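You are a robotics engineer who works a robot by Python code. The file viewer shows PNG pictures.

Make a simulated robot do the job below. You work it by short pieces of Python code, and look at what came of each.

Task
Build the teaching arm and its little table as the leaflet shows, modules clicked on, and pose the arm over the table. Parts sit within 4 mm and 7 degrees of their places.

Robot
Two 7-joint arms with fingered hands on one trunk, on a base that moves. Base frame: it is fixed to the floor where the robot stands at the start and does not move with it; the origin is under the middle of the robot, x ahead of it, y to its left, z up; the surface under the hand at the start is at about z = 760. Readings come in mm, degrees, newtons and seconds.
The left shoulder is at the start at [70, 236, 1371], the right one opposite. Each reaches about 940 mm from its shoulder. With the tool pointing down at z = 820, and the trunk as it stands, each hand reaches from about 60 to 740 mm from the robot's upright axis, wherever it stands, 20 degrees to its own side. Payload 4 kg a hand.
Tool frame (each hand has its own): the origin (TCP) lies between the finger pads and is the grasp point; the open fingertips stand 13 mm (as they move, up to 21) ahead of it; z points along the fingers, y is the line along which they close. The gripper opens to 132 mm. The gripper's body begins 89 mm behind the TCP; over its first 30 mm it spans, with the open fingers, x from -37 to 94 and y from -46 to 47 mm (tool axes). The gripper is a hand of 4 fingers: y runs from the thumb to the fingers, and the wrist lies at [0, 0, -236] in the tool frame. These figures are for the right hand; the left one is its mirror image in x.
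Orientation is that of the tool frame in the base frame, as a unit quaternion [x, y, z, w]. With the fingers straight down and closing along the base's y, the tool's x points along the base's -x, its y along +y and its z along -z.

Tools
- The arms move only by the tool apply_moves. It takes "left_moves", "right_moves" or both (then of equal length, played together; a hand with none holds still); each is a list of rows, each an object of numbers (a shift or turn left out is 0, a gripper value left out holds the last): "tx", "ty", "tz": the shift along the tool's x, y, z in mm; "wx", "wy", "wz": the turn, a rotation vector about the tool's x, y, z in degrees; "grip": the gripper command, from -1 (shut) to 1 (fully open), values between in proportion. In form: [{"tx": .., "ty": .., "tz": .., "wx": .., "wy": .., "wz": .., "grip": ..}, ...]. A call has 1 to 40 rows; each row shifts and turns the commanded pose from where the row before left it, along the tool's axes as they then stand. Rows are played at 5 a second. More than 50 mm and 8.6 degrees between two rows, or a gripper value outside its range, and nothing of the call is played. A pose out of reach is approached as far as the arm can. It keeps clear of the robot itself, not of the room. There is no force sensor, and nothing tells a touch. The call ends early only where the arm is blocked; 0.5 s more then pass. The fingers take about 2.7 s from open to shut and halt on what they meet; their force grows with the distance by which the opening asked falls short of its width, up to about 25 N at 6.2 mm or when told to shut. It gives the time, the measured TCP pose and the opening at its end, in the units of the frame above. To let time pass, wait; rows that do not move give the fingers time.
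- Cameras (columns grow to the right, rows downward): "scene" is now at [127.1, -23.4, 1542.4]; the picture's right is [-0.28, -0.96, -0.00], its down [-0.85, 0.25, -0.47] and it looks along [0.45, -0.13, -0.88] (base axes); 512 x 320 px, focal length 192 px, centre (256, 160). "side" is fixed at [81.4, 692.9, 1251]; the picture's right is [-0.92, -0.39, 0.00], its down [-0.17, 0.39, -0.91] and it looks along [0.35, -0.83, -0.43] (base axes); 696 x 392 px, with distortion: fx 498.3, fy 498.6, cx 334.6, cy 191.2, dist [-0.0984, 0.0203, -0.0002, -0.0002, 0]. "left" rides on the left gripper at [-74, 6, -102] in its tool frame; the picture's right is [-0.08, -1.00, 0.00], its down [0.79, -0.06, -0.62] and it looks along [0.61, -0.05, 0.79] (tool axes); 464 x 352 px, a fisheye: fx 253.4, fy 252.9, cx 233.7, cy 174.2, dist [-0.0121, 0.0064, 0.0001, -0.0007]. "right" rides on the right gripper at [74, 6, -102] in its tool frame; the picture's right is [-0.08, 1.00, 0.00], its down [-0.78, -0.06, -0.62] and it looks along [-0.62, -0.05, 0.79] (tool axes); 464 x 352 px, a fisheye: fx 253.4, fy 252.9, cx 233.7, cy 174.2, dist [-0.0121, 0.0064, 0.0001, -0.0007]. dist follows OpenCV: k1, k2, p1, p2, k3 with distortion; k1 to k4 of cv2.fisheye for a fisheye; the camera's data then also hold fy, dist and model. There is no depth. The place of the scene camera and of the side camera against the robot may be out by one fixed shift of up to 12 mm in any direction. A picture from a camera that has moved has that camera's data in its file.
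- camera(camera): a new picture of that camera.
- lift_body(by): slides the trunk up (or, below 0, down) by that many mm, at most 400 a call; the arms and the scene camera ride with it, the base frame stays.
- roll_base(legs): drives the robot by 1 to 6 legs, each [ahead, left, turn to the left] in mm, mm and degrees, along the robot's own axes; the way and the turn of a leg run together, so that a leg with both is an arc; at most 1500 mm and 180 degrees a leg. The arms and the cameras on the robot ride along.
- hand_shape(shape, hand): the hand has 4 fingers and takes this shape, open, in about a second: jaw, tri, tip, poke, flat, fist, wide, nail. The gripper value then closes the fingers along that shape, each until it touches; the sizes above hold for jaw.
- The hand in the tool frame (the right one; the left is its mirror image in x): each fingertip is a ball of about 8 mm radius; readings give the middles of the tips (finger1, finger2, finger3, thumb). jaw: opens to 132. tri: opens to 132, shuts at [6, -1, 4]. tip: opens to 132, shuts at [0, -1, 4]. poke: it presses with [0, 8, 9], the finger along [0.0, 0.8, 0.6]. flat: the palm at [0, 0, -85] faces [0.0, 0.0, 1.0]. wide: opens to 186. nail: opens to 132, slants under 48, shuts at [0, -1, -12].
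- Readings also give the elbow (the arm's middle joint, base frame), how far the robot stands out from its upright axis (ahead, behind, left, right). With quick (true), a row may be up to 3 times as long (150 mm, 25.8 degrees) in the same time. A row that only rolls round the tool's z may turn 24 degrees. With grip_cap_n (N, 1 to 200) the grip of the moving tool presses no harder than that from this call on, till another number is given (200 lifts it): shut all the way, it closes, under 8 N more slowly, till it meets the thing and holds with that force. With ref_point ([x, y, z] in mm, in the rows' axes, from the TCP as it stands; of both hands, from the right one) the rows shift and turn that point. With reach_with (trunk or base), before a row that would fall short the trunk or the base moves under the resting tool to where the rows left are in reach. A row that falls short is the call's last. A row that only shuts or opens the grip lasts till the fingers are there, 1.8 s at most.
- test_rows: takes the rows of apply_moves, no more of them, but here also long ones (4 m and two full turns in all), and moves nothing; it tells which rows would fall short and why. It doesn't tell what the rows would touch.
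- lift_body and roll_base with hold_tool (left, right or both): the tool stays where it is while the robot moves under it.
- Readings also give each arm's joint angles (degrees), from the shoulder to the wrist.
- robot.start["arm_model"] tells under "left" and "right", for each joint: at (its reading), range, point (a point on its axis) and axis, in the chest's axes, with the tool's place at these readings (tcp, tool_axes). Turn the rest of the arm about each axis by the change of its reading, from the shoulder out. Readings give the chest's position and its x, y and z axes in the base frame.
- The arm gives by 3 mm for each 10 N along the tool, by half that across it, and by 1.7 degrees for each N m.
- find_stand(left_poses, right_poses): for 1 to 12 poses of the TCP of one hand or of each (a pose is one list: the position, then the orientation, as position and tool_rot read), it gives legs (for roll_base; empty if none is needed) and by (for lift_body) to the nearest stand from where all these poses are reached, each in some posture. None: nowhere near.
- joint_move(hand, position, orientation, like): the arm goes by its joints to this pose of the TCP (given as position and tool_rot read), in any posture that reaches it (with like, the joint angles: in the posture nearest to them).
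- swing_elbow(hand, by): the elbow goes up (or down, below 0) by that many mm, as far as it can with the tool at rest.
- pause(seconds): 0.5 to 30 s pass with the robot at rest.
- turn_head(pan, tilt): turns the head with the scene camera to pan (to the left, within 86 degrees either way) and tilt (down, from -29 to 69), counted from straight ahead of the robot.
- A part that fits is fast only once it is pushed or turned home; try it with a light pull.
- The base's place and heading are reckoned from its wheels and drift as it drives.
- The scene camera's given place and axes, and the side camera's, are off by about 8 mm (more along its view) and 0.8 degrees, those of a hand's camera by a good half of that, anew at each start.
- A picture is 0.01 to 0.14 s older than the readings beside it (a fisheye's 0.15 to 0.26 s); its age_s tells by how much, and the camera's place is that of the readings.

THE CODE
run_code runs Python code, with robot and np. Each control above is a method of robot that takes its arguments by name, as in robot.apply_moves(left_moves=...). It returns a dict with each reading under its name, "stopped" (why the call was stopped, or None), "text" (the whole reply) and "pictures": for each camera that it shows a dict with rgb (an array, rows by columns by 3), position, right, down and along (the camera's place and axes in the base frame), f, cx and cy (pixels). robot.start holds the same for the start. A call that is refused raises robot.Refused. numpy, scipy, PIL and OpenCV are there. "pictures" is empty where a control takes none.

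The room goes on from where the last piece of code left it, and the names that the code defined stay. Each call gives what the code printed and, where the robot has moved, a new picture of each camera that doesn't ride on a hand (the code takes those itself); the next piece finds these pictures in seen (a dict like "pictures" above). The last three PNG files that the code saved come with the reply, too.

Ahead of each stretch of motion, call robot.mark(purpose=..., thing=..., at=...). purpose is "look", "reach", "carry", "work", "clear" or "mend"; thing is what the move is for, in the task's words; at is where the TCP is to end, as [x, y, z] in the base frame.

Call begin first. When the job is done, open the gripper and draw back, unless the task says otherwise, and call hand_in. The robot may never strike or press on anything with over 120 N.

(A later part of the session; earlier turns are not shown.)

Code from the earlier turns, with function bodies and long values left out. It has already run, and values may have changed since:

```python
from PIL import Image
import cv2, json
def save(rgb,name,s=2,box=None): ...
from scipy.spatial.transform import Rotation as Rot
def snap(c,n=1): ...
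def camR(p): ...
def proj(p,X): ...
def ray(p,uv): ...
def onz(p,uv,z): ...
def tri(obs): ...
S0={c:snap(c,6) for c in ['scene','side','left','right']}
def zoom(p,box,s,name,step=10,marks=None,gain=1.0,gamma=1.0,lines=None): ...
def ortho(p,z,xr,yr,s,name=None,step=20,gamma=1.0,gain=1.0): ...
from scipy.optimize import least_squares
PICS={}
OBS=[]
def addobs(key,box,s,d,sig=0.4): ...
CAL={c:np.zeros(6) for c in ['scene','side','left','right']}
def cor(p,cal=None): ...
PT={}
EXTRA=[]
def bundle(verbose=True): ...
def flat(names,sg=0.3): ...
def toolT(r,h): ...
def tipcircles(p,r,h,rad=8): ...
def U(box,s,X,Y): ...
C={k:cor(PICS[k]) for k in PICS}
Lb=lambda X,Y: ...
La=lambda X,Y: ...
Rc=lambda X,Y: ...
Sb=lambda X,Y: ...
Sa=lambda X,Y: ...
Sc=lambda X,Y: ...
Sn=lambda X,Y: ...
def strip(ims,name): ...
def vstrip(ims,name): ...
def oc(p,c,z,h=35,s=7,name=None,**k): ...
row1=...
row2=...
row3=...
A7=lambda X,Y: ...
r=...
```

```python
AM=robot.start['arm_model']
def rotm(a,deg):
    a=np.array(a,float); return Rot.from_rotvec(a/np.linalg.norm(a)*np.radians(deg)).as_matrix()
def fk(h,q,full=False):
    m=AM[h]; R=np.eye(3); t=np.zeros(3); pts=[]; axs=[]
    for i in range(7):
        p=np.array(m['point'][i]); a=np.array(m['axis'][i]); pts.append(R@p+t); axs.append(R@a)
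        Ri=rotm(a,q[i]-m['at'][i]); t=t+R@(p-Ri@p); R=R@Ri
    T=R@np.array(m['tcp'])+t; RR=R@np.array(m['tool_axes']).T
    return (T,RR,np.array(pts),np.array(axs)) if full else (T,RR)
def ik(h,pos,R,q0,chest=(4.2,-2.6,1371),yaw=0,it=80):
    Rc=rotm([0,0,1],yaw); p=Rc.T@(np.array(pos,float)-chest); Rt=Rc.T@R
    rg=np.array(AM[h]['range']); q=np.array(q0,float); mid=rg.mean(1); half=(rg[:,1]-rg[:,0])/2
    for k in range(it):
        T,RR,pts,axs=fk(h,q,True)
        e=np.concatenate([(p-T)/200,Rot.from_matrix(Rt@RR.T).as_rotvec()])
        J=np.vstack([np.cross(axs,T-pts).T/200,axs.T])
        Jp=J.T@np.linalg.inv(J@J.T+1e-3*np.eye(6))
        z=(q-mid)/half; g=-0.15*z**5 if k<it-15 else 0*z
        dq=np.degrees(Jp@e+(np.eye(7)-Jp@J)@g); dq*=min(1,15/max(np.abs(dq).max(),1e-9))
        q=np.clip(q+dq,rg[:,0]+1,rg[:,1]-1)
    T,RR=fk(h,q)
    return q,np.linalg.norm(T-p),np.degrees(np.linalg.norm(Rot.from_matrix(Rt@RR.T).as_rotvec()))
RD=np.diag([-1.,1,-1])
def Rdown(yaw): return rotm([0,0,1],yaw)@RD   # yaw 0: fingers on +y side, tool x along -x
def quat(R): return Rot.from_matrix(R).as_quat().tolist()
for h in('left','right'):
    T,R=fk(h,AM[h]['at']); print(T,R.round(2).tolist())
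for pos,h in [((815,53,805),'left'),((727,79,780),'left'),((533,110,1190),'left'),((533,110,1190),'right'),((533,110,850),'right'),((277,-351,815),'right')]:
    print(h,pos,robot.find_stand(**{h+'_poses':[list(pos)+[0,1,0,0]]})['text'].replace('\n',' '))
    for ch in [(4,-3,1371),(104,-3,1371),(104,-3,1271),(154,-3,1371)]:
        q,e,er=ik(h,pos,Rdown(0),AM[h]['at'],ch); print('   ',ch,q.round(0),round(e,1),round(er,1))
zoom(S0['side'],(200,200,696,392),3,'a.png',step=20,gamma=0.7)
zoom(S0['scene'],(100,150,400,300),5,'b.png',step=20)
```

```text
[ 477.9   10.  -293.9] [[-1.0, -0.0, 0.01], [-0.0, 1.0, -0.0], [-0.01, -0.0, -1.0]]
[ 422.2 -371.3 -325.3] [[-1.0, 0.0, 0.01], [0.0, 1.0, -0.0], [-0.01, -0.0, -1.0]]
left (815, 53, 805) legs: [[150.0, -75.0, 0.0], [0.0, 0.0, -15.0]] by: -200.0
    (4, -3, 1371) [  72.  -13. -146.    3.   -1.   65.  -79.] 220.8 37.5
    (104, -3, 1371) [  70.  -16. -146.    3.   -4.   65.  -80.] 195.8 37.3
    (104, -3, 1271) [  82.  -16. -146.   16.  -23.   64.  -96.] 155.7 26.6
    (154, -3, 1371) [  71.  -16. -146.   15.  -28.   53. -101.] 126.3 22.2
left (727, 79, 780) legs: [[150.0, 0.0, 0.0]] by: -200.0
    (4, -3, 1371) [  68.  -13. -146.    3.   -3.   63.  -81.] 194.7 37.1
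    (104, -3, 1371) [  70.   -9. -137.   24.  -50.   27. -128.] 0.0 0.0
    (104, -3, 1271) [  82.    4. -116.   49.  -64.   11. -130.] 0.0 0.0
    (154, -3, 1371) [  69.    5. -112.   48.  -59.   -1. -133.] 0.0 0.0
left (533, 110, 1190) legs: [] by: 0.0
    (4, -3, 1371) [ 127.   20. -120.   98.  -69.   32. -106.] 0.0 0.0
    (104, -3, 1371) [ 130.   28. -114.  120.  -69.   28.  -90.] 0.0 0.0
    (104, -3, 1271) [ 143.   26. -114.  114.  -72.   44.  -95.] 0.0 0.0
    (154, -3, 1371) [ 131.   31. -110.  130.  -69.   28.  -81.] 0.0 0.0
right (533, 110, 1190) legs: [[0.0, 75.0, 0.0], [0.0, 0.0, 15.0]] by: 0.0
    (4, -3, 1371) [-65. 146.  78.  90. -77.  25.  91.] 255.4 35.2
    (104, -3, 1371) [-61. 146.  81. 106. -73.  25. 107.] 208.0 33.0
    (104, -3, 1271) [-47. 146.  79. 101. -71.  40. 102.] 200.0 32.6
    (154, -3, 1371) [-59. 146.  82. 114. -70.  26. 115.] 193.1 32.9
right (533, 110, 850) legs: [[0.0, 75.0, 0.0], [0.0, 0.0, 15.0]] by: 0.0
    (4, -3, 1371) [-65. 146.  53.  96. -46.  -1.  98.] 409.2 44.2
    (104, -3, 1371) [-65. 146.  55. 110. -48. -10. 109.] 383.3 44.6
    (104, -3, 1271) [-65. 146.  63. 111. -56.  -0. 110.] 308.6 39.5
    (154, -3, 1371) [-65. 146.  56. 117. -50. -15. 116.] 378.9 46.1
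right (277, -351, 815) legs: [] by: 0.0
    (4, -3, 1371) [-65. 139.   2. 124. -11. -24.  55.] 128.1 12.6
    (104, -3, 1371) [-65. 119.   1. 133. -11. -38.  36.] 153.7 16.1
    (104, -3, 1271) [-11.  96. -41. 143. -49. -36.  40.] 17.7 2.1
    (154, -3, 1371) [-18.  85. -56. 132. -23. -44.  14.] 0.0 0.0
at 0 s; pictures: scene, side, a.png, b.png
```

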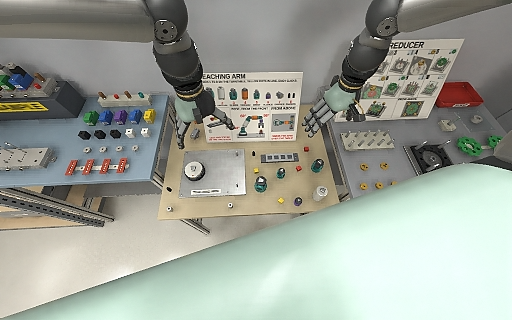

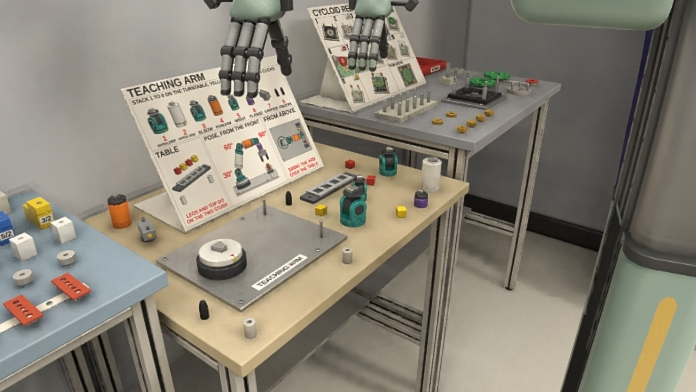

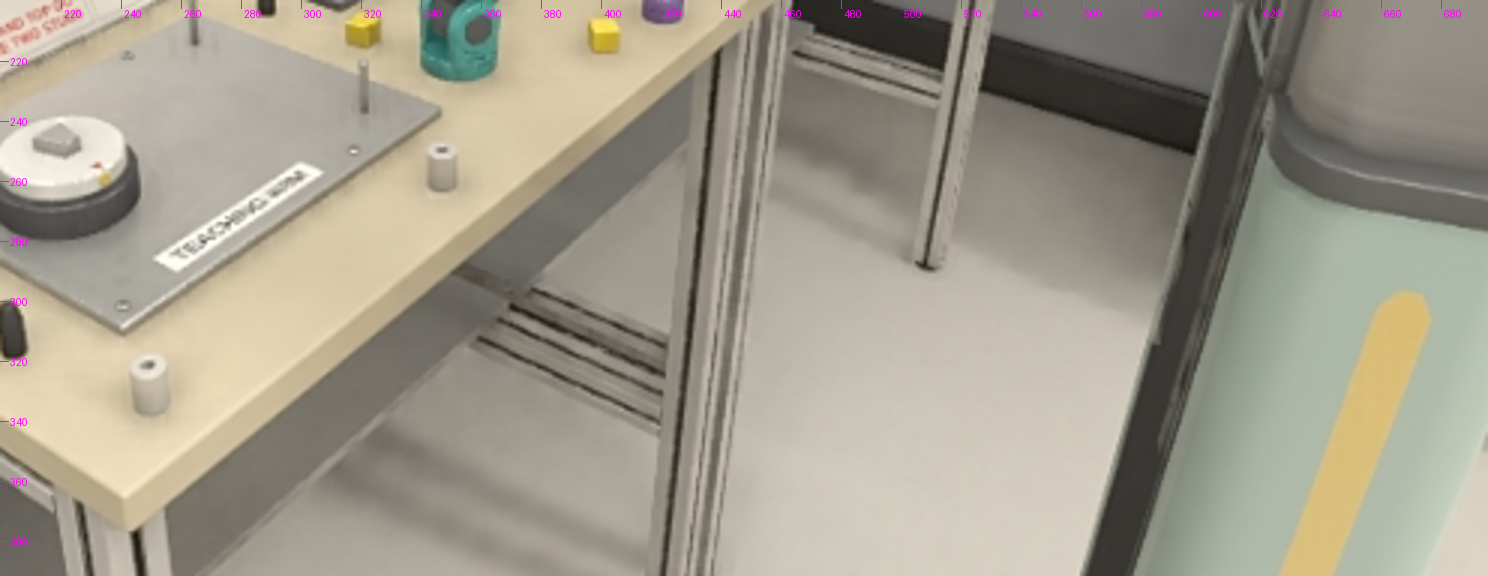

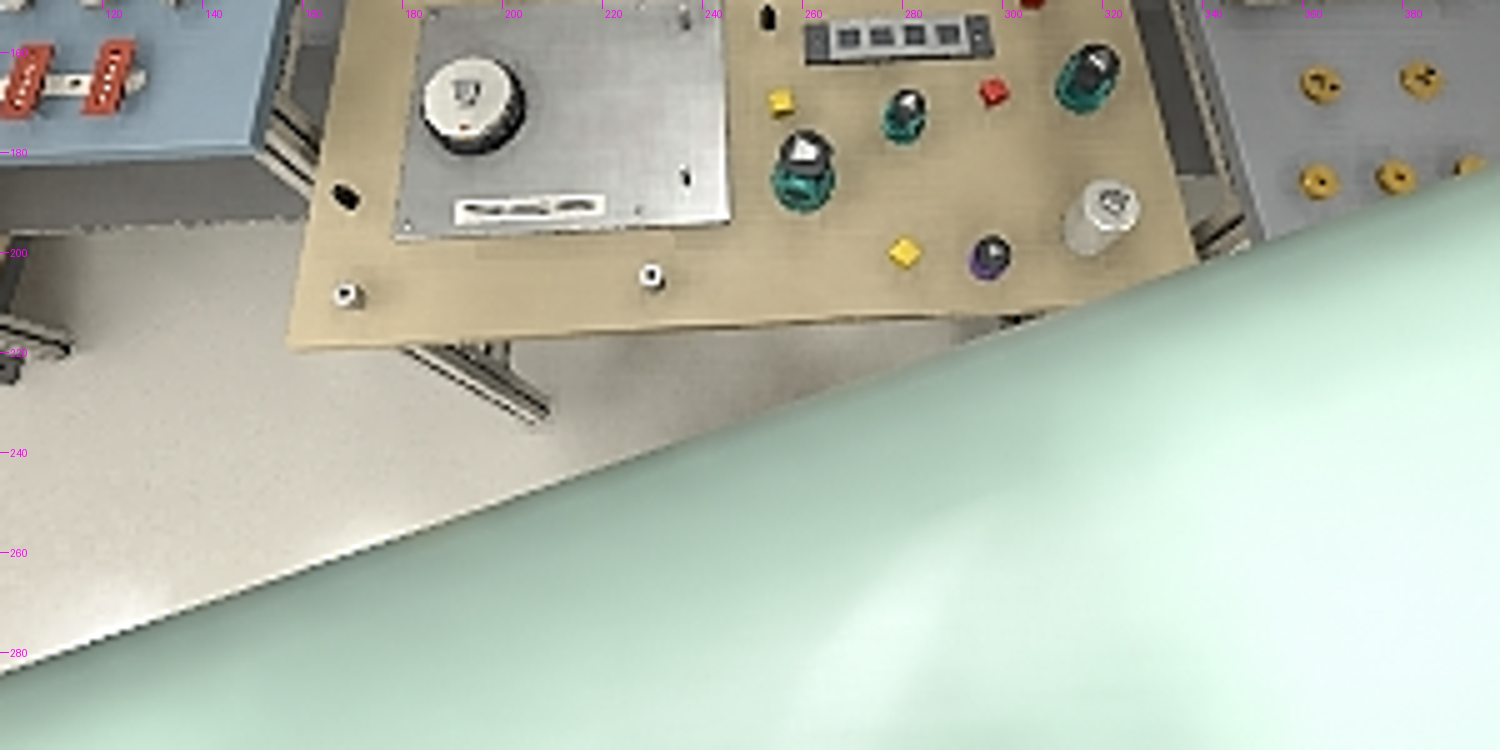

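```python
def _rod(a,th):
    K=np.array([[0,-a[2],a[1]],[a[2],0,-a[0]],[-a[1],a[0],0]]); return np.eye(3)+np.sin(th)*K+(1-np.cos(th))*K@K
AMn={h:dict(p=np.array(AM[h]['point']),a=np.array(AM[h]['axis'])/np.linalg.norm(AM[h]['axis'],axis=1)[:,None],at=np.array(AM[h]['at']),rg=np.array(AM[h]['range']),tcp=np.array(AM[h]['tcp']),ax=np.array(AM[h]['tool_axes']).T) for h in AM}
def fk(h,q,full=False):
    m=AMn[h]; R=np.eye(3); t=np.zeros(3); pts=np.zeros((7,3)); axs=np.zeros((7,3)); d=np.radians(np.array(q)-m['at'])
    for i in range(7):
        p=m['p'][i]; pts[i]=R@p+t; axs[i]=R@m['a'][i]
        Ri=_rod(m['a'][i],d[i]); t=t+R@(p-Ri@p); R=R@Ri
    T=R@m['tcp']+t; RR=R@m['ax']
    return (T,RR,pts,axs) if full else (T,RR)
def ik(h,pos,R,q0,chest=(4.2,-2.6,1371),yaw=0,wc=0.02,wq=0.0):
    Rc=rotm([0,0,1],yaw); p=Rc.T@(np.array(pos,float)-chest); Rt=Rc.T@R
    rg=AMn[h]['rg']; mid=rg.mean(1); half=(rg[:,1]-rg[:,0])/2; q0=np.clip(np.array(q0,float),rg[:,0]+1.01,rg[:,1]-1.01)
    def f(q):
        T,RR=fk(h,q); z=(q-mid)/half
        return np.concatenate([(T-p)/200,cv2.Rodrigues(RR@Rt.T)[0].ravel(),wc*z**4,wq*(q-q0)/100])
    def J(q):
        T,RR,pts,axs=fk(h,q,True); z=(q-mid)/half
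        return np.vstack([np.cross(axs,T-pts).T/200*np.pi/180,axs.T*np.pi/180,np.diag(wc*4*z**3/half),np.eye(7)*wq/100])
    s=least_squares(f,q0,J,bounds=(rg[:,0]+1,rg[:,1]-1),max_nfev=60,xtol=1e-5,ftol=1e-5)
    q=s.x; T,RR=fk(h,q)
    return q,np.linalg.norm(T-p),np.degrees(np.linalg.norm(cv2.Rodrigues(RR@Rt.T)[0]))
def margin(h,q):
    rg=AMn[h]['rg']; return np.minimum(q-rg[:,0],rg[:,1]-q).min()
import time; t0=time.time()
print(AMn['right']['rg'].T)
rng=np.random.default_rng(0)
for pos in [(388,-138,810),(277,-351,815),(393,-400,800),(533,110,850),(533,110,1120)]:
  for ch in [(104,30,1371),(104,30,1221)]:
    sols=[]
    for k in range(8):
        rg=AMn['right']['rg']; q,e,er=ik('right',pos,Rdown(0),rng.uniform(rg[:,0],rg[:,1]),ch)
        if e<3 and er<1 and not any(np.abs(q-s).max()<10 for s in sols): sols.append(q)
    print(pos,ch)
    for s in sols: print('    ',s.round(0),'elbow',(fk('right',s,True)[2][3]+ch).round(0),round(margin('right',s)))
print(time.time()-t0)
```

```text
[[ -66.  -23. -147.    2.  -84. -115. -172.]
 [ 170.  147.  147.  144.   84.  115.  172.]]
(388, -138, 810) (104, 30, 1371)
     [  61.   40. -111.  119.  -64.  -38.   74.] elbow [ 412. -407. 1226.] 20
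(388, -138, 810) (104, 30, 1221)
     [  96.   36. -123.  141.  -67.  -19.  100.] elbow [ 466. -385. 1235.] 3
(277, -351, 815) (104, 30, 1371)
     [ 70.  -7. 135. 125.  60. -42.  66.] elbow [ 489. -181. 1235.] 12
     [  1.  87. -64. 127. -33. -35.  19.] elbow [ 183. -549. 1324.] 17
     [160.  94. 138. 127. -35. -36.  18.] elbow [ 175. -549. 1320.] 9
(277, -351, 815) (104, 30, 1221)
(393, -400, 800) (104, 30, 1371)
     [ 25.  79. -71. 109. -49. -23.  19.] elbow [ 218. -539. 1291.] 35
     [ 74.  -8. 128. 108.  56. -26.  82.] elbow [ 499. -180. 1261.] 15
(393, -400, 800) (104, 30, 1221)
     [102.  -4. 125. 129.  55. -11.  62.] elbow [ 514. -203. 1276.] 15
     [-18. 104. -18. 129. -53. -11.  36.] elbow [ 221. -543. 1286.] 15
(533, 110, 850) (104, 30, 1371)
     [  77.   -5. -113.   78.  -66.   -8.   84.] elbow [ 501. -144. 1282.] 18
     [  14.   -9.  -46.   85.   21. -102.  -64.] elbow [ 273. -129. 1047.] 13
(533, 110, 850) (104, 30, 1221)
     [ 102.   -4. -115.   95.  -63.   10.   99.] elbow [ 508. -148. 1282.] 19
(533, 110, 1120) (104, 30, 1371)
     [ 120.   -3. -112.  100.  -61.   26.  104.] elbow [ 474. -157. 1536.] 20
(533, 110, 1120) (104, 30, 1221)
     [ 139.   -2. -111.   96.  -62.   47.  100.] elbow [ 403. -164. 1478.] 21
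2.94948410987854
at 0 s; pictures: none, as the robot has not moved
```

```python
print('left leg foot',onz(C['scene0'],U((100,150),5,540,415),0), 'corner',onz(C['side0'],U((200,200),3,128,497),760),onz(C['side0'],(469.3,183),760))
print('right leg', [onz(C['side0'],U((200,200),3,X,Y),z) for X,Y,z in[(697,65,700),(697,65,680),(697,65,660)]])
for z in(150,220,300):
    print(z,[onz(C['left0'],uv,z).round(0) for uv in[(167.5,127),(169,148),(196,172),(252,175),(278,158)]])
QS={'right':[[25,79,-71,109,-49,-23,19],[77,-5,-113,78,-66,-8,84],[110,10,-112,100,-61,26,100]],'left':[[108,10,-110,100,-70,15,-91],[70,0,-120,40,-60,10,-120]]}
def best(h,pos,R,st,zs):
    o=[]
    for z in zs:
        b=-99
        for q0 in QS[h]:
            q,e,er=ik(h,pos,R,q0,(st[0]+4,st[1]-2,1371+z),st[2])
            b=max(b,margin(h,q) if e<2 and er<1 else -e)
        o.append(int(b))
    return o
tests=[('left',(815,53,808),-104),('left',(727,79,782),-104),('right',(533,110,845),-14),('right',(533,110,1125),-14),('right',(277,-351,815),0),('right',(277,-259,785),0),('right',(393,-400,800),123),('left',(401,233,778),0),('left',(533,110,1185),-14)]
zs=[0,-100,-200,-300]
for st in[(100,0,0),(130,-30,0),(130,-30,-7),(160,-40,-10),(160,-20,-14)]:
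    print(st)
    for h,pos,yw in tests: print('   ',h,pos,best(h,pos,Rdown(yw),st,zs))
```

```text
left leg foot [409.94 247.17   0.  ] corner [379.02 289.59 760.  ] [ 195.25 -416.49  760.  ]
right leg [array([ 256.2 , -306.99,  700.  ]), array([ 262.92, -343.2 ,  680.  ]), array([ 269.64, -379.41,  660.  ])]
150 [array([ -0., 274., 150.]), array([-117.,  274.,  150.]), array([-258.,  142.,  150.]), array([-256., -150.,  150.]), array([-138., -266.,  150.])]
220 [array([ 38., 256., 220.]), array([-71., 257., 220.]), array([-202.,  133.,  220.]), array([-200., -138.,  220.]), array([ -90., -247.,  220.])]
300 [array([ 82., 236., 300.]), array([-18., 236., 300.]), array([-138.,  123.,  300.]), array([-137., -126.,  300.]), array([ -36., -225.,  300.])]
(100, 0, 0)
    left (815, 53, 808) [-67, -57, -52, -50]
    left (727, 79, 782) [-57, -47, -42, -41]
    right (533, 110, 845) [12, 13, 14, 15]
    right (533, 110, 1125) [15, 16, 15, 9]
    right (277, -351, 815) [15, -6, -37, -50]
    right (277, -259, 785) [17, -4, -47, -66]
    right (393, -400, 800) [31, 17, 6, 1]
    left (401, 233, 778) [26, 14, 1, -16]
    left (533, 110, 1185) [19, 17, 11, 1]
(130, -30, 0)
    left (815, 53, 808) [-63, -55, -51, -50]
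    left (727, 79, 782) [-54, -46, -41, -40]
    right (533, 110, 845) [8, 8, 9, 11]
    right (533, 110, 1125) [11, 12, 12, 7]
    right (277, -351, 815) [11, -22, -52, -68]
    right (277, -259, 785) [15, -13, -59, -79]
    right (393, -400, 800) [26, 11, -3, -16]
    left (401, 233, 778) [26, 10, -10, -28]
    left (533, 110, 1185) [15, 15, 8, -14]
(130, -30, -7)
    left (815, 53, 808) [-57, -51, -49, -50]
    left (727, 79, 782) [-49, -42, -40, -40]
    right (533, 110, 845) [1, 1, 2, 4]
    right (533, 110, 1125) [3, 5, 5, 2]
    right (277, -351, 815) [13, -14, -46, -60]
    right (277, -259, 785) [17, -4, -48, -67]
    right (393, -400, 800) [28, 14, 3, -8]
    left (401, 233, 778) [23, 7, -21, -38]
    left (533, 110, 1185) [9, 11, 3, -35]
(160, -40, -10)
    left (815, 53, 808) [-51, -47, -45, -47]
    left (727, 79, 782) [-44, -38, -36, -37]
    right (533, 110, 845) [-1, -2, -2, 1]
    right (533, 110, 1125) [1, 2, 3, 2]
    right (277, -351, 815) [12, -22, -53, -69]
    right (277, -259, 785) [17, -9, -54, -73]
    right (393, -400, 800) [27, 11, -3, -16]
    left (401, 233, 778) [20, 3, -34, -53]
    left (533, 110, 1185) [1, 7, 1, -56]
(160, -20, -14)
    left (815, 53, 808) [-47, -44, -43, -44]
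    left (727, 79, 782) [-40, -35, -33, -34]
    right (533, 110, 845) [-2, -4, -4, 1]
    right (533, 110, 1125) [-2, 1, 3, 2]
    right (277, -351, 815) [14, -12, -44, -59]
    right (277, -259, 785) [17, -5, -49, -68]
    right (393, -400, 800) [27, 15, 3, -6]
    left (401, 233, 778) [18, 1, -41, -61]
    left (533, 110, 1185) [-5, 5, -5, -60]
at 0 s; pictures: none, as the robot has not moved
```

```python
UU=np.array([np.cos(np.radians(-14.4)),np.sin(np.radians(-14.4)),0]); VV=np.cross([0,0,1],UU)
def lean(R,head,deg):
    # fingers lean so that they point toward heading 'head'
    d=np.array([np.cos(np.radians(head)),np.sin(np.radians(head)),0]); return rotm(np.cross(d,[0,0,1]),deg)@R
print(lean(RD,0,20)[:,2])
zs=[0,-100,-200,-300]
QS['left'].append([80,10,-100,30,-50,10,-40]); QS['left'].append([60,10,-10,30,0,-80,60])
for st in[(0,0,0),(90,0,0),(120,0,0)]:
    print(st)
    for ln in(0,10,20,30):
        print('  lean',ln,best('left',(815,53,808),lean(Rdown(76),-14,ln),st,zs),best('left',(727,79,782),lean(Rdown(57),-14,ln),st,zs),best('left',(815,53,808),lean(Rdown(-14),-14,ln),st,zs))
    for h,pos,yw in tests[2:]: print('   ',h,pos,best(h,pos,Rdown(yw),st,zs))
```

```text
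[ 0.34  0.   -0.94]
(0, 0, 0)
  lean 0 [-67, -43, -30, -25] [-27, -5, 8, 8] [-67, -43, -30, -25]
  lean 10 [-53, -27, -13, -8] [-10, 8, 19, 17] [-52, -27, -13, -8]
  lean 20 [-38, -11, 6, 4] [9, 28, 23, 21] [-38, -10, 13, 14]
  lean 30 [-25, 10, 25, 23] [31, 39, 29, 25] [-25, 16, 23, 26]
    right (533, 110, 845) [4, 8, 10, 10]
    right (533, 110, 1125) [10, 8, 4, 1]
    right (277, -351, 815) [24, 9, -5, -16]
    right (277, -259, 785) [26, 10, -10, -26]
    right (393, -400, 800) [27, 18, 8, 17]
    left (401, 233, 778) [26, 19, 16, 12]
    left (533, 110, 1185) [19, 17, 9, -8]
(90, 0, 0)
  lean 0 [-23, -4, 5, 5] [8, 18, 17, 17] [-22, -3, 11, 6]
  lean 10 [-6, 11, 18, 17] [27, 22, 21, 20] [-6, 15, 19, 18]
  lean 20 [15, 25, 22, 21] [37, 27, 23, 22] [18, 27, 28, 24]
  lean 30 [32, 35, 27, 24] [45, 36, 26, 23] [24, 29, 34, 27]
    right (533, 110, 845) [12, 13, 14, 15]
    right (533, 110, 1125) [15, 15, 14, 8]
    right (277, -351, 815) [15, -3, -34, -47]
    right (277, -259, 785) [18, 1, -44, -62]
    right (393, -400, 800) [32, 19, 7, 2]
    left (401, 233, 778) [26, 15, 2, -12]
    left (533, 110, 1185) [19, 17, 11, 1]
(120, 0, 0)
  lean 0 [-10, 4, 6, 4] [21, 19, 18, 18] [-9, 13, 10, 2]
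  lean 10 [4, 20, 19, 18] [26, 22, 21, 20] [15, 22, 23, 20]
  lean 20 [28, 25, 23, 21] [37, 26, 23, 21] [25, 31, 26, 23]
  lean 30 [37, 33, 26, 23] [49, 35, 25, 23] [26, 31, 31, 26]
    right (533, 110, 845) [13, 13, 14, 16]
    right (533, 110, 1125) [15, 17, 16, 10]
    right (277, -351, 815) [13, -11, -41, -55]
    right (277, -259, 785) [16, -10, -54, -74]
    right (393, -400, 800) [29, 15, 3, -6]
    left (401, 233, 778) [27, 11, -7, -25]
    left (533, 110, 1185) [19, 16, 10, -5]
at 0 s; pictures: none, as the robot has not moved
```

```python
def fs(h,pos,R,d):
    r=robot.find_stand(**{h+'_poses':[list(np.array(pos,float)-d)+quat(R)]}); return r['legs'],r['by']
for d in[(85,0,0),(85,20,0)]:
    d=np.array(d); print(d)
    for h,pos,R in [('right',(533,110,840),Rdown(-14)),('right',(533,110,920),Rdown(-14)),('right',(533,110,1160),Rdown(-14)),('right',(277,-351,815),Rdown(0)),('right',(277,-259,785),Rdown(0)),('right',(388,-138,800),Rdown(54)),('right',(393,-400,800),Rdown(123)),('right',(414,-44,790),Rdown(-14)),('left',(815,53,808),lean(Rdown(76),-14,15)),('left',(815,53,808),lean(Rdown(76),-14,0)),('left',(727,79,782),Rdown(57)),('left',(533,110,1210),Rdown(-14))]:
        print('  ',h,pos,fs(h,pos,R,d))
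```

```text
[85  0  0]
   right (533, 110, 840) ([[75.0, 0.0, 0.0]], 0.0)
   right (533, 110, 920) ([[75.0, 0.0, 0.0]], 0.0)
   right (533, 110, 1160) ([[75.0, 75.0, 0.0]], 0.0)
   right (277, -351, 815) ([], 0.0)
   right (277, -259, 785) ([], 0.0)
   right (388, -138, 800) ([], 0.0)
   right (393, -400, 800) ([], 0.0)
   right (414, -44, 790) ([], 0.0)
   left (815, 53, 808) ([[75.0, 0.0, 0.0]], -200.0)
   left (815, 53, 808) ([[150.0, -75.0, 0.0]], -100.0)
   left (727, 79, 782) ([[75.0, -75.0, 0.0]], -100.0)
   left (533, 110, 1210) ([], 0.0)
[85 20  0]
   right (533, 110, 840) ([[0.0, 75.0, 0.0]], 0.0)
   right (533, 110, 920) ([[75.0, 0.0, 0.0]], 0.0)
   right (533, 110, 1160) ([[75.0, 75.0, 0.0]], 0.0)
   right (277, -351, 815) ([], 0.0)
   right (277, -259, 785) ([], 0.0)
   right (388, -138, 800) ([], 0.0)
   right (393, -400, 800) ([], 0.0)
   right (414, -44, 790) ([], 0.0)
   left (815, 53, 808) ([[150.0, 0.0, 0.0]], -100.0)
   left (815, 53, 808) ([[150.0, 0.0, 0.0]], -200.0)
   left (727, 79, 782) ([[75.0, -75.0, 0.0]], -100.0)
   left (533, 110, 1210) ([], 0.0)
at 0 s; pictures: scene, side
```

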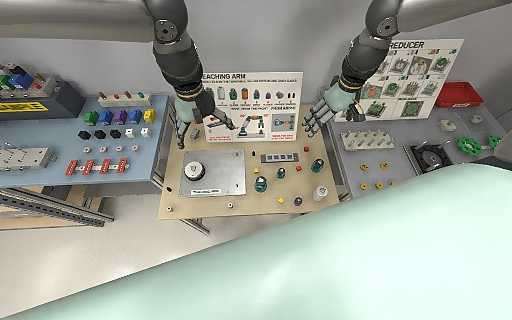

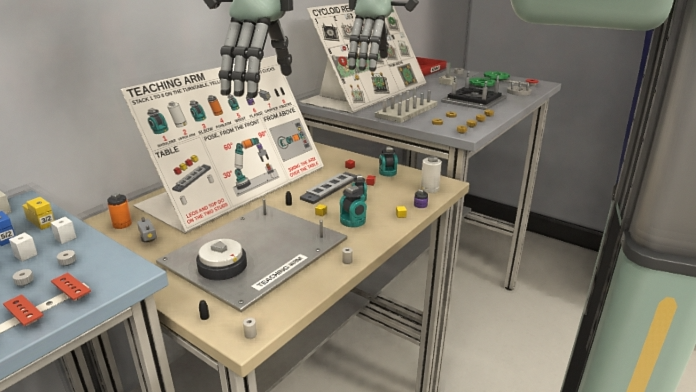

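```python
from scipy.spatial.transform import Slerp
LAST=robot.start
CMD={h:toolT(robot.start,h) for h in('left','right')}
def rel(a,b):
    t=a[1].T@(b[0]-a[0]); w=np.degrees(Rot.from_matrix(a[1].T@b[1]).as_rotvec())
    return dict(tx=float(t[0]),ty=float(t[1]),tz=float(t[2]),wx=float(w[0]),wy=float(w[1]),wz=float(w[2]))
def longrows(h,poses,start=None):
    a=start or CMD[h]; o=[]
    for p,R in poses:
        b=(np.array(p,float),R); o.append(rel(a,b)); a=b
    return o
for d in[(85,0,0),(85,20,0),(0,0,0)]:
    d=np.array(d)
    Lr=longrows('left',[((380,380,1080),Rdown(0))]*8)
    Rr=longrows('right',[(np.array((388,-138,950))-d,Rdown(54)),(np.array((388,-138,803))-d,Rdown(54)),(np.array((388,-138,900))-d,Rdown(54)),(np.array((533,110,900))-d,Rdown(-14)),(np.array((533,110,840))-d,Rdown(-14)),(np.array((533,110,1000))-d,Rdown(-14)),(np.array((533,110,1100))-d,Rdown(-14)),(np.array((533,110,1170))-d,Rdown(-14))])
    r=robot.test_rows(left_moves=Lr,right_moves=Rr); print(d,r)
```

```text
[85  0  0] {'stopped': None, 'text': 'right hand would fall short: row 1, 2, 3, 4, 5, 6, 7, 8 (row 1: joint 1, 2 at its end (1 is at the shoulder); short by 67.0 mm and 13.0 degrees; the last pose is in reach with the trunk moved by -350.0 mm; with reach_with the robot looks for a place from which the rows are in reach)\nleft fingertips at the last pose, as now bent (base frame): [[402.0, 456.0, 1076.0], [379.0, 456.0, 1076.0], [356.0, 456.0, 1076.0], [379.0, 306.0, 1077.0]]\nright fingertips at the last pose, as now bent (base frame): [[443.0, 188.0, 1167.0], [466.0, 183.0, 1168.0], [488.0, 177.0, 1168.0], [429.0, 38.0, 1168.0]]', 'right hand would fall short': 'row 1, 2, 3, 4, 5, 6, 7, 8 (row 1: joint 1, 2 at its end (1 is at the shoulder); short by 67.0 mm and 13.0 degrees; the last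 pose is in reach with the trunk moved by -350.0 mm; with reach_with the robot looks for a place from which the rows are in reach)', 'left fingertips at the last pose, as now bent (base frame)': [[402.0, 456.0, 1076.0], [379.0, 456.0, 1076.0], [356.0, 456.0, 1076.0], [379.0, 306.0, 1077.0]], 'right fingertips at the last pose, as now bent (base frame)': [[443.0, 188.0, 1167.0], [466.0, 183.0, 1168.0], [488.0, 177.0, 1168.0], [429.0, 38.0, 1168.0]], 'pictures': {}}
[85 20  0] {'stopped': None, 'text': 'right hand would fall short: row 1, 2, 3, 4, 5, 6, 7, 8 (row 1: joint 1, 2 at its end (1 is at the shoulder); short by 51.0 mm and 10.0 degrees; the last pose is in reach with the trunk moved by -350.0 mm; with reach_with the robot looks for a place from which the rows are in reach)\nleft fingertips at the last pose, as now bent (base frame): [[402.0, 456.0, 1076.0], [379.0, 456.0, 1076.0], [356.0, 456.0, 1076.0], [379.0, 306.0, 1077.0]]\nright fingertips at the last pose, as now bent (base frame): [[443.0, 168.0, 1167.0], [466.0, 163.0, 1168.0], [488.0, 157.0, 1168.0], [429.0, 18.0, 1168.0]]', 'right hand would fall short': 'row 1, 2, 3, 4, 5, 6, 7, 8 (row 1: joint 1, 2 at its end (1 is at the shoulder); short by 51.0 mm and 10.0 degrees; the last pose is in reach with the trunk moved by -350.0 mm; with reach_with the robot looks for a place from which the rows are in reach)', 'left fingertips at the last pose, as now bent (base frame)': [[402.0, 456.0, 1076.0], [379.0, 456.0, 1076.0], [356.0, 456.0, 1076.0], [379.0, 306.0, 1077.0]], 'right fingertips at the last pose, as now bent (base frame)': [[443.0, 168.0, 1167.0], [466.0, 163.0, 1168.0], [488.0, 157.0, 1168.0], [429.0, 18.0, 1168.0]], 'pictures': {}}
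[0 0 0] {'stopped': None, 'text': 'right hand would fall short: row 1, 2, 3, 4, 5, 6, 7, 8 (row 1: joint 1, 2 at its end (1 is at the shoulder); short by 64.0 mm and 13.0 degrees; the last pose is in reach with the trunk moved by -50.0 mm; with reach_with the robot looks for a place from which the rows are in reach)\nleft fingertips at the last pose, as now bent (base frame): [[402.0, 456.0, 1076.0], [379.0, 456.0, 1076.0], [356.0, 456.0, 1076.0], [379.0, 306.0, 1077.0]]\nright fingertips at the last pose, as now bent (base frame): [[528.0, 188.0, 1168.0], [551.0, 183.0, 1168.0], [573.0, 177.0, 1168.0], [514.0, 38.0, 1169.0]]', 'right hand would fall short': 'row 1, 2, 3, 4, 5, 6, 7, 8 (row 1: joint 1, 2 at its end (1 is at the shoulder); short by 64.0 mm and 13.0 degrees; the last pose is in reach with the trunk moved by -50.0 mm; with reach_with the robot looks for a place from which the rows are in reach)', 'left fingertips at the last pose, as now bent (base frame)': [[402.0, 456.0, 1076.0], [379.0, 456.0, 1076.0], [356.0, 456.0, 1076.0], [379.0, 306.0, 1077.0]], 'right fingertips at the last pose, as now bent (base frame)': [[528.0, 188.0, 1168.0], [551.0, 183.0, 1168.0], [573.0, 177.0, 1168.0], [514.0, 38.0, 1169.0]], 'pictures': {}}
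at 0 s; pictures: scene, side
```

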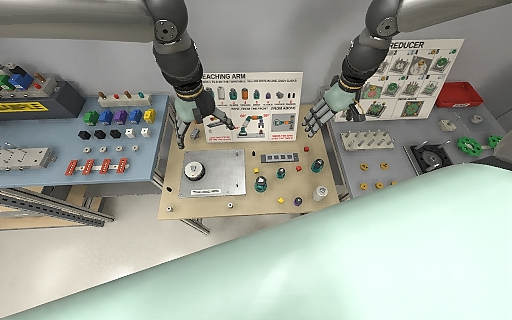

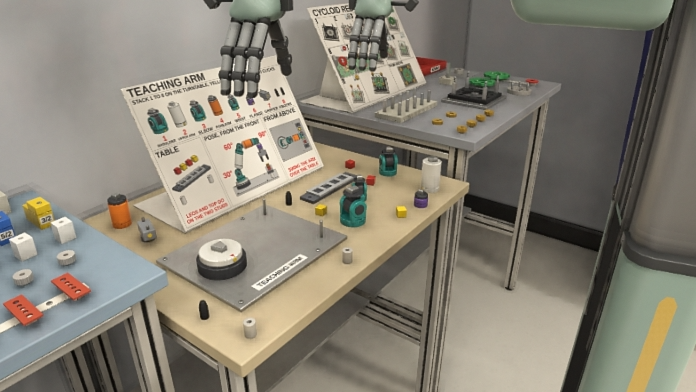

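```python
def short(r): return ' | '.join(l for l in r['text'].split('\n') if 'fingertips' not in l)
path=[((388,-138,950),54),((388,-138,803),54),((388,-138,900),54),((533,110,900),-14),((533,110,840),-14),((533,110,1000),-14),((533,110,1100),-14),((533,110,1170),-14),((400,-100,1100),0),((277,-351,900),0),((277,-351,815),0),((277,-259,785),0)]
for d in[(0,0,0),(85,0,0),(85,20,0),(85,50,0),(120,0,0)]:
    d=np.array(d)
    ps=[((np.array(p)-d)*[1,-1,1],Rdown(180-yw)) for p,yw in path]
    Lr=longrows('left',ps); Rr=longrows('right',[((350,-520,1080),Rdown(0))]*len(ps))
    print(d,short(robot.test_rows(left_moves=Lr,right_moves=Rr)))
# left arm to forearm, trunk lowered emulated by raising the target
for d in[(85,0,0),(85,20,0)]:
  for dz in(100,150,200):
    for ln in(0,10,20):
        dd=np.array(d)-[0,0,dz]
        ps=[(np.array((600,200,1000))-dd,Rdown(40)),(np.array((790,70,900))-dd,lean(Rdown(76),-14,ln)),(np.array((815,53,808))-dd,lean(Rdown(76),-14,ln))]
        print(d,dz,ln,short(robot.test_rows(left_moves=longrows('left',ps)))[:200])
```

```text
[0 0 0] every row is in reach
[85  0  0] left hand would fall short: row 10, 11, 12 (row 10: joint 4, 5 at its end (1 is at the shoulder); short by 332.0 mm and 0.0 degrees; another posture of the arm reaches the last pose; with reach_with the robot looks for a place from which the rows are in reach)
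[85 20  0] left hand would fall short: row 9, 10, 11, 12 (row 9: joint 4, 5 at its end (1 is at the shoulder); short by 3.0 mm and 0.0 degrees; another posture of the arm reaches the last pose; with reach_with the robot looks for a place from which the rows are in reach)
[85 50  0] left hand would fall short: row 9, 10, 11, 12 (row 9: joint 4 at its end (1 is at the shoulder); short by 20.0 mm and 1.0 degrees; another posture of the arm reaches the last pose; with reach_with the robot looks for a place from which the rows are in reach)
[120   0   0] left hand would fall short: row 9, 10, 11, 12 (row 9: joint 4, 5 at its end (1 is at the shoulder); short by 29.0 mm and 2.0 degrees; another posture of the arm reaches the last pose; with reach_with the robot looks for a place from which the rows are in reach)
(85, 0, 0) 100 0 left hand would fall short: row 3 (row 3: joint 3 at its end (1 is at the shoulder); short by 88.0 mm and 0.0 degrees; the last pose is in reach with the trunk moved by -50.0 mm; with reach_with the r
(85, 0, 0) 100 10 every row is in reach
(85, 0, 0) 100 20 every row is in reach
(85, 0, 0) 150 0 left hand would fall short: row 3 (row 3: joint 3 at its end (1 is at the shoulder); short by 79.0 mm and 0.0 degrees; another posture of the arm reaches the last pose; with reach_with the robot looks
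(85, 0, 0) 150 10 every row is in reach
(85, 0, 0) 150 20 every row is in reach
(85, 0, 0) 200 0 left hand would fall short: row 3 (row 3: joint 3 at its end (1 is at the shoulder); short by 73.0 mm and 0.0 degrees; another posture of the arm reaches the last pose; with reach_with the robot looks
(85, 0, 0) 200 10 every row is in reach
(85, 0, 0) 200 20 every row is in reach
(85, 20, 0) 100 0 left hand would fall short: row 3 (row 3: joint 3 at its end (1 is at the shoulder); short by 97.0 mm and 0.0 degrees; the last pose is in reach with the trunk moved by -100.0 mm; with reach_with the 
(85, 20, 0) 100 10 every row is in reach
(85, 20, 0) 100 20 every row is in reach
(85, 20, 0) 150 0 left hand would fall short: row 3 (row 3: joint 3 at its end (1 is at the shoulder); short by 94.0 mm and 0.0 degrees; the last pose is in reach with the trunk moved by -50.0 mm; with reach_with the r
(85, 20, 0) 150 10 every row is in reach
(85, 20, 0) 150 20 every row is in reach
(85, 20, 0) 200 0 left hand would fall short: row 3 (row 3: joint 3 at its end (1 is at the shoulder); short by 91.0 mm and 0.0 degrees; another posture of the arm reaches the last pose; with reach_with the robot looks
(85, 20, 0) 200 10 every row is in reach
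(85, 20, 0) 200 20 every row is in reach
at 0 s; pictures: scene, side
```

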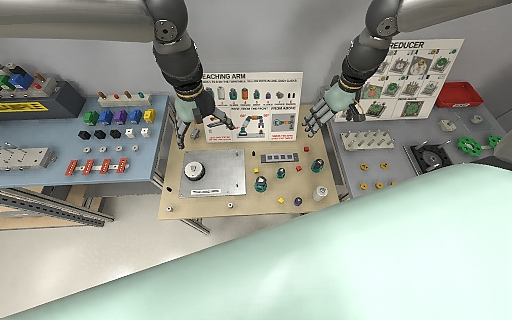

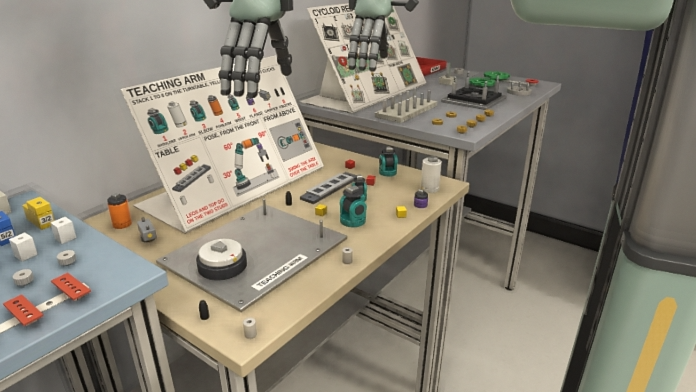

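```python
ch=np.array(LAST['chest position'])
q1,e,er=ik('right',(388,-138,960),Rdown(54),[80,30,-112,115,-65,-25,25],ch); print(q1,e,er)
q0=np.array(LAST['right_joint angles'])
for s in np.linspace(0,1,9):
    T,R,pts,_=fk('right',q0+(q1-q0)*s,True); print((T+ch).round(0),R[:,2],(pts[3]+ch).round(0))
print('blue corner',tri([(C['left0'],np.array([184/3-.5,138/3-.5])),Sa(115,575)]))
print(short(robot.test_rows(left_moves=longrows('left',[((540,370,1040),Rdown(65))]))))
```

```text
[  97.25   30.89 -119.61  123.37  -64.67   -8.31   34.92] 0.02178686112608464 0.008638940109979783
[ 426. -374. 1046.] [ 0.01 -0.   -1.  ] [ 231. -508. 1519.]
[ 399. -435. 1042.] [ 0.06  0.04 -1.  ] [ 155. -551. 1495.]
[ 372. -430. 1010.] [ 0.09  0.16 -0.98] [ 106. -577. 1438.]
[ 364. -368.  972.] [ 0.09  0.32 -0.94] [  98. -584. 1366.]
[ 369. -272.  952.] [ 0.05  0.45 -0.89] [ 131. -572. 1302.]
[ 369. -176.  950.] [-0.03  0.51 -0.86] [ 195. -544. 1267.]
[ 361. -110.  955.] [-0.11  0.45 -0.88] [ 272. -502. 1273.]
[359. -95. 955.] [-0.12  0.28 -0.95] [ 340. -450. 1319.]
[ 388. -138.  960.] [-0.  0. -1.] [ 381. -391. 1397.]
blue corner (array([517.09, 255.17, 851.79]), [array([-0.1, -0.1]), array([0.2, 0. ])])
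every row is in reach
at 0 s; pictures: scene, side
```

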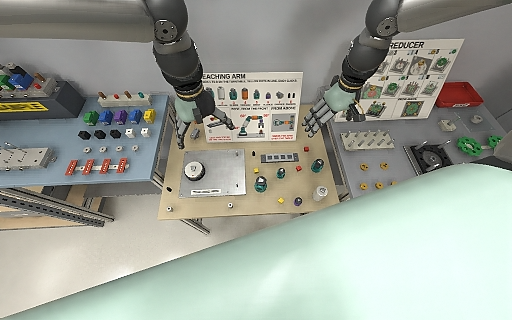

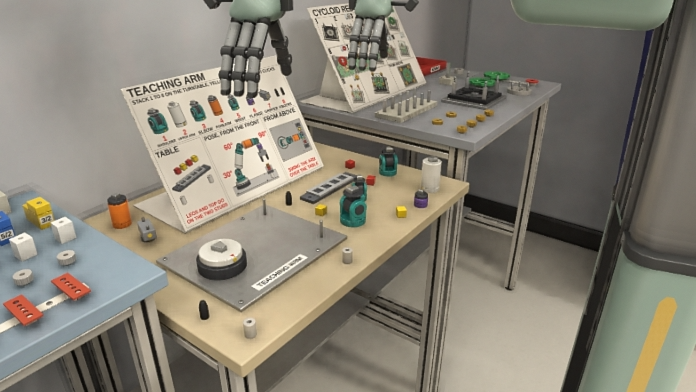

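```python
GR={'left':1.0,'right':1.0}
def g_of(w): return float(np.clip(w/66-1,-1,1))
def densify(start,wps,v,w,rnd):
    pts=[start]+[(np.array(p,float),R) for p,R in wps]
    P=[];Q=[]
    def lerp(a,b,s):
        rv=Rot.from_matrix(a[1].T@b[1]).as_rotvec(); return (a[0]+(b[0]-a[0])*s,a[1]@Rot.from_rotvec(rv*s).as_matrix())
    out=[]; prev=pts[0]
    for i in range(1,len(pts)):
        if i<len(pts)-1 and rnd>0:
            l1=np.linalg.norm(pts[i][0]-pts[i-1][0]); l2=np.linalg.norm(pts[i+1][0]-pts[i][0])
            a=lerp(pts[i],pts[i-1],min(.45,rnd/max(l1,1e-6))); b=lerp(pts[i],pts[i+1],min(.45,rnd/max(l2,1e-6)))
            out+=[lerp(prev,a,s) for s in np.linspace(0,1,30,endpoint=False)]
            out+=[lerp(lerp(a,pts[i],s),lerp(pts[i],b,s),s) for s in np.linspace(0,1,20,endpoint=False)]; prev=b
        else:
            out+=[lerp(prev,pts[i],s) for s in np.linspace(0,1,30,endpoint=False)]; prev=pts[i]
    out.append(pts[-1])
    c=[0]
    for a,b in zip(out[:-1],out[1:]):
        c.append(c[-1]+max(np.linalg.norm(b[0]-a[0])/v,np.degrees(Rot.from_matrix(a[1].T@b[1]).magnitude())/w,1e-9))
    c=np.array(c)
    def at(s):
        x=s*c[-1]; i=min(np.searchsorted(c,x,side='right')-1,len(c)-2); return lerp(out[i],out[i+1],(x-c[i])/(c[i+1]-c[i]))
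    return at,c[-1]
def plan(spec,v=40,w=8.0,rnd=40,ease=True,nmin=1):
    D={h:densify(CMD[h],s['wps'],v,w,rnd) for h,s in spec.items()}
    L=max(d[1] for d in D.values()); n=max(nmin,int(np.ceil(L-1e-6)))
    if ease and n>=3:
        n+=1; wt=np.ones(n); wt[0]=.55; wt[-1]=.45
    else: wt=np.ones(n)
    S=np.cumsum(wt)/wt.sum(); rows={}; ends={}
    for h,s in spec.items():
        a=CMD[h]; o=[]; g1=s.get('grip')
        for x in S:
            b=D[h][0](x); r=rel(a,b); a=b
            if g1 is not None and x>=s.get('gfrom',0): r['grip']=g_of(g1)
            o.append(r)
        rows[h]=o; ends[h]=a
    return rows,ends
def status(r,hs=('left','right')):
    for h in hs:
        t,R=toolT(r,h); e=t-CMD[h][0]; er=np.degrees(Rot.from_matrix(R@CMD[h][1].T).as_rotvec())
        print(h,'pos',t,'err',e,er,'w',r[h+'_gripper_width'],'q',np.round(r[h+'_joint angles']))
    print('t',r['time'],'chest',r['chest position'],'stopped',r['stopped'])
def play(rows,ends,quiet=False,**kw):
    global LAST
    n=len(next(iter(rows.values())))
    nch=int(np.ceil(n/40)); cuts=np.linspace(0,n,nch+1).round().astype(int)
    for a,b in zip(cuts[:-1],cuts[1:]):
        r=robot.apply_moves(**{h+'_moves':rows[h][a:b] for h in rows},**kw); LAST=r
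        if r['stopped']: break
    for h in rows: CMD[h]=toolT(r,h) if r['stopped'] else ends[h]
    if r['stopped']: print('STOPPED',r['text'])
    if not quiet: status(r,list(rows))
    return r
def check(rows):
    n=len(next(iter(rows.values())))
    if n>40:
        def merge(o):
            m=[]
            for i in range(0,len(o),2):
                a=(np.zeros(3),np.eye(3))
                for r in o[i:i+2]: a=(a[0]+a[1]@[r['tx'],r['ty'],r['tz']],a[1]@Rot.from_rotvec(np.radians([r['wx'],r['wy'],r['wz']])).as_matrix())
                m.append(rel((np.zeros(3),np.eye(3)),a))
            return m
        return check({h:merge(o) for h,o in rows.items()})
    return short(robot.test_rows(**{h+'_moves':rows[h] for h in rows}))
def go(h,wps,grip=None,gfrom=0,test=True,dry=False,cap=None,quiet=False,**k):
    rows,ends=plan({h:dict(wps=wps,grip=grip,gfrom=gfrom)},**k)
    if test or dry:
        s=check(rows)
        if dry: print(len(rows[h]),s); return
        if 'every row is in reach' not in s: raise RuntimeError(s)
    return play(rows,ends,quiet,**({'grip_cap_n':cap} if cap else {}))
def look(c,key,n=4):
    p=snap(c,n); r=robot.camera(camera=c); p['rd']={k:v for k,v in r.items() if k not in('pictures','text')}
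    if c+'_position' not in p['rd'] : p['rd']={k:v for k,v in LAST.items() if k not in('pictures','text')}
    PICS[key]=p; return cor(p)
robot.mark(purpose='clear',thing='room over the turntable',at=[520,380,1080])
r=go('left',[((520,380,1080),Rdown(60))])
robot.mark(purpose='reach',thing='shoulder module',at=[388,-138,960])
r=robot.joint_move(hand='right',position=[388,-138,960],orientation=quat(Rdown(54)),like=[float(x) for x in q1]); LAST=r
CMD['right']=(np.array([388.,-138,960]),Rdown(54)); status(r)
pl=look('left','left1'); pr=look('right','right1'); print(robot.camera(camera='right').keys())
zoom(pl,(0,0,464,352),3,'a.png',step=20); zoom(pr,(0,0,464,352),3,'b.png',step=20)
```

```text
left pos [ 516.8  381.3 1081. ] err [-3.2  1.3  1. ] [-0.37  0.18  0.  ] w 132.1 q [ 118.   57. -125.  100.  -76.   13.  -80.]
t 3.3 chest [5.0, 0.2, 1369.3] stopped None
left pos [ 517.3  383.1 1081.8] err [-2.7  3.1  1.8] [-0.31  0.08  0.1 ] w 132.1 q [ 118.   57. -126.  100.  -76.   13.  -80.]
right pos [ 389.1 -137.7  960.1] err [1.1 0.3 0.1] [-0.15  0.05  0.1 ] w 131.8 q [  96.   32. -117.  124.  -67.   -9.   35.]
t 9.6 chest [5.1, 0.7, 1371.7] stopped None
dict_keys(['stopped', 'text', 'taken', 'pictures'])
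at 10 s; pictures: scene, side, a.png, b.png
```

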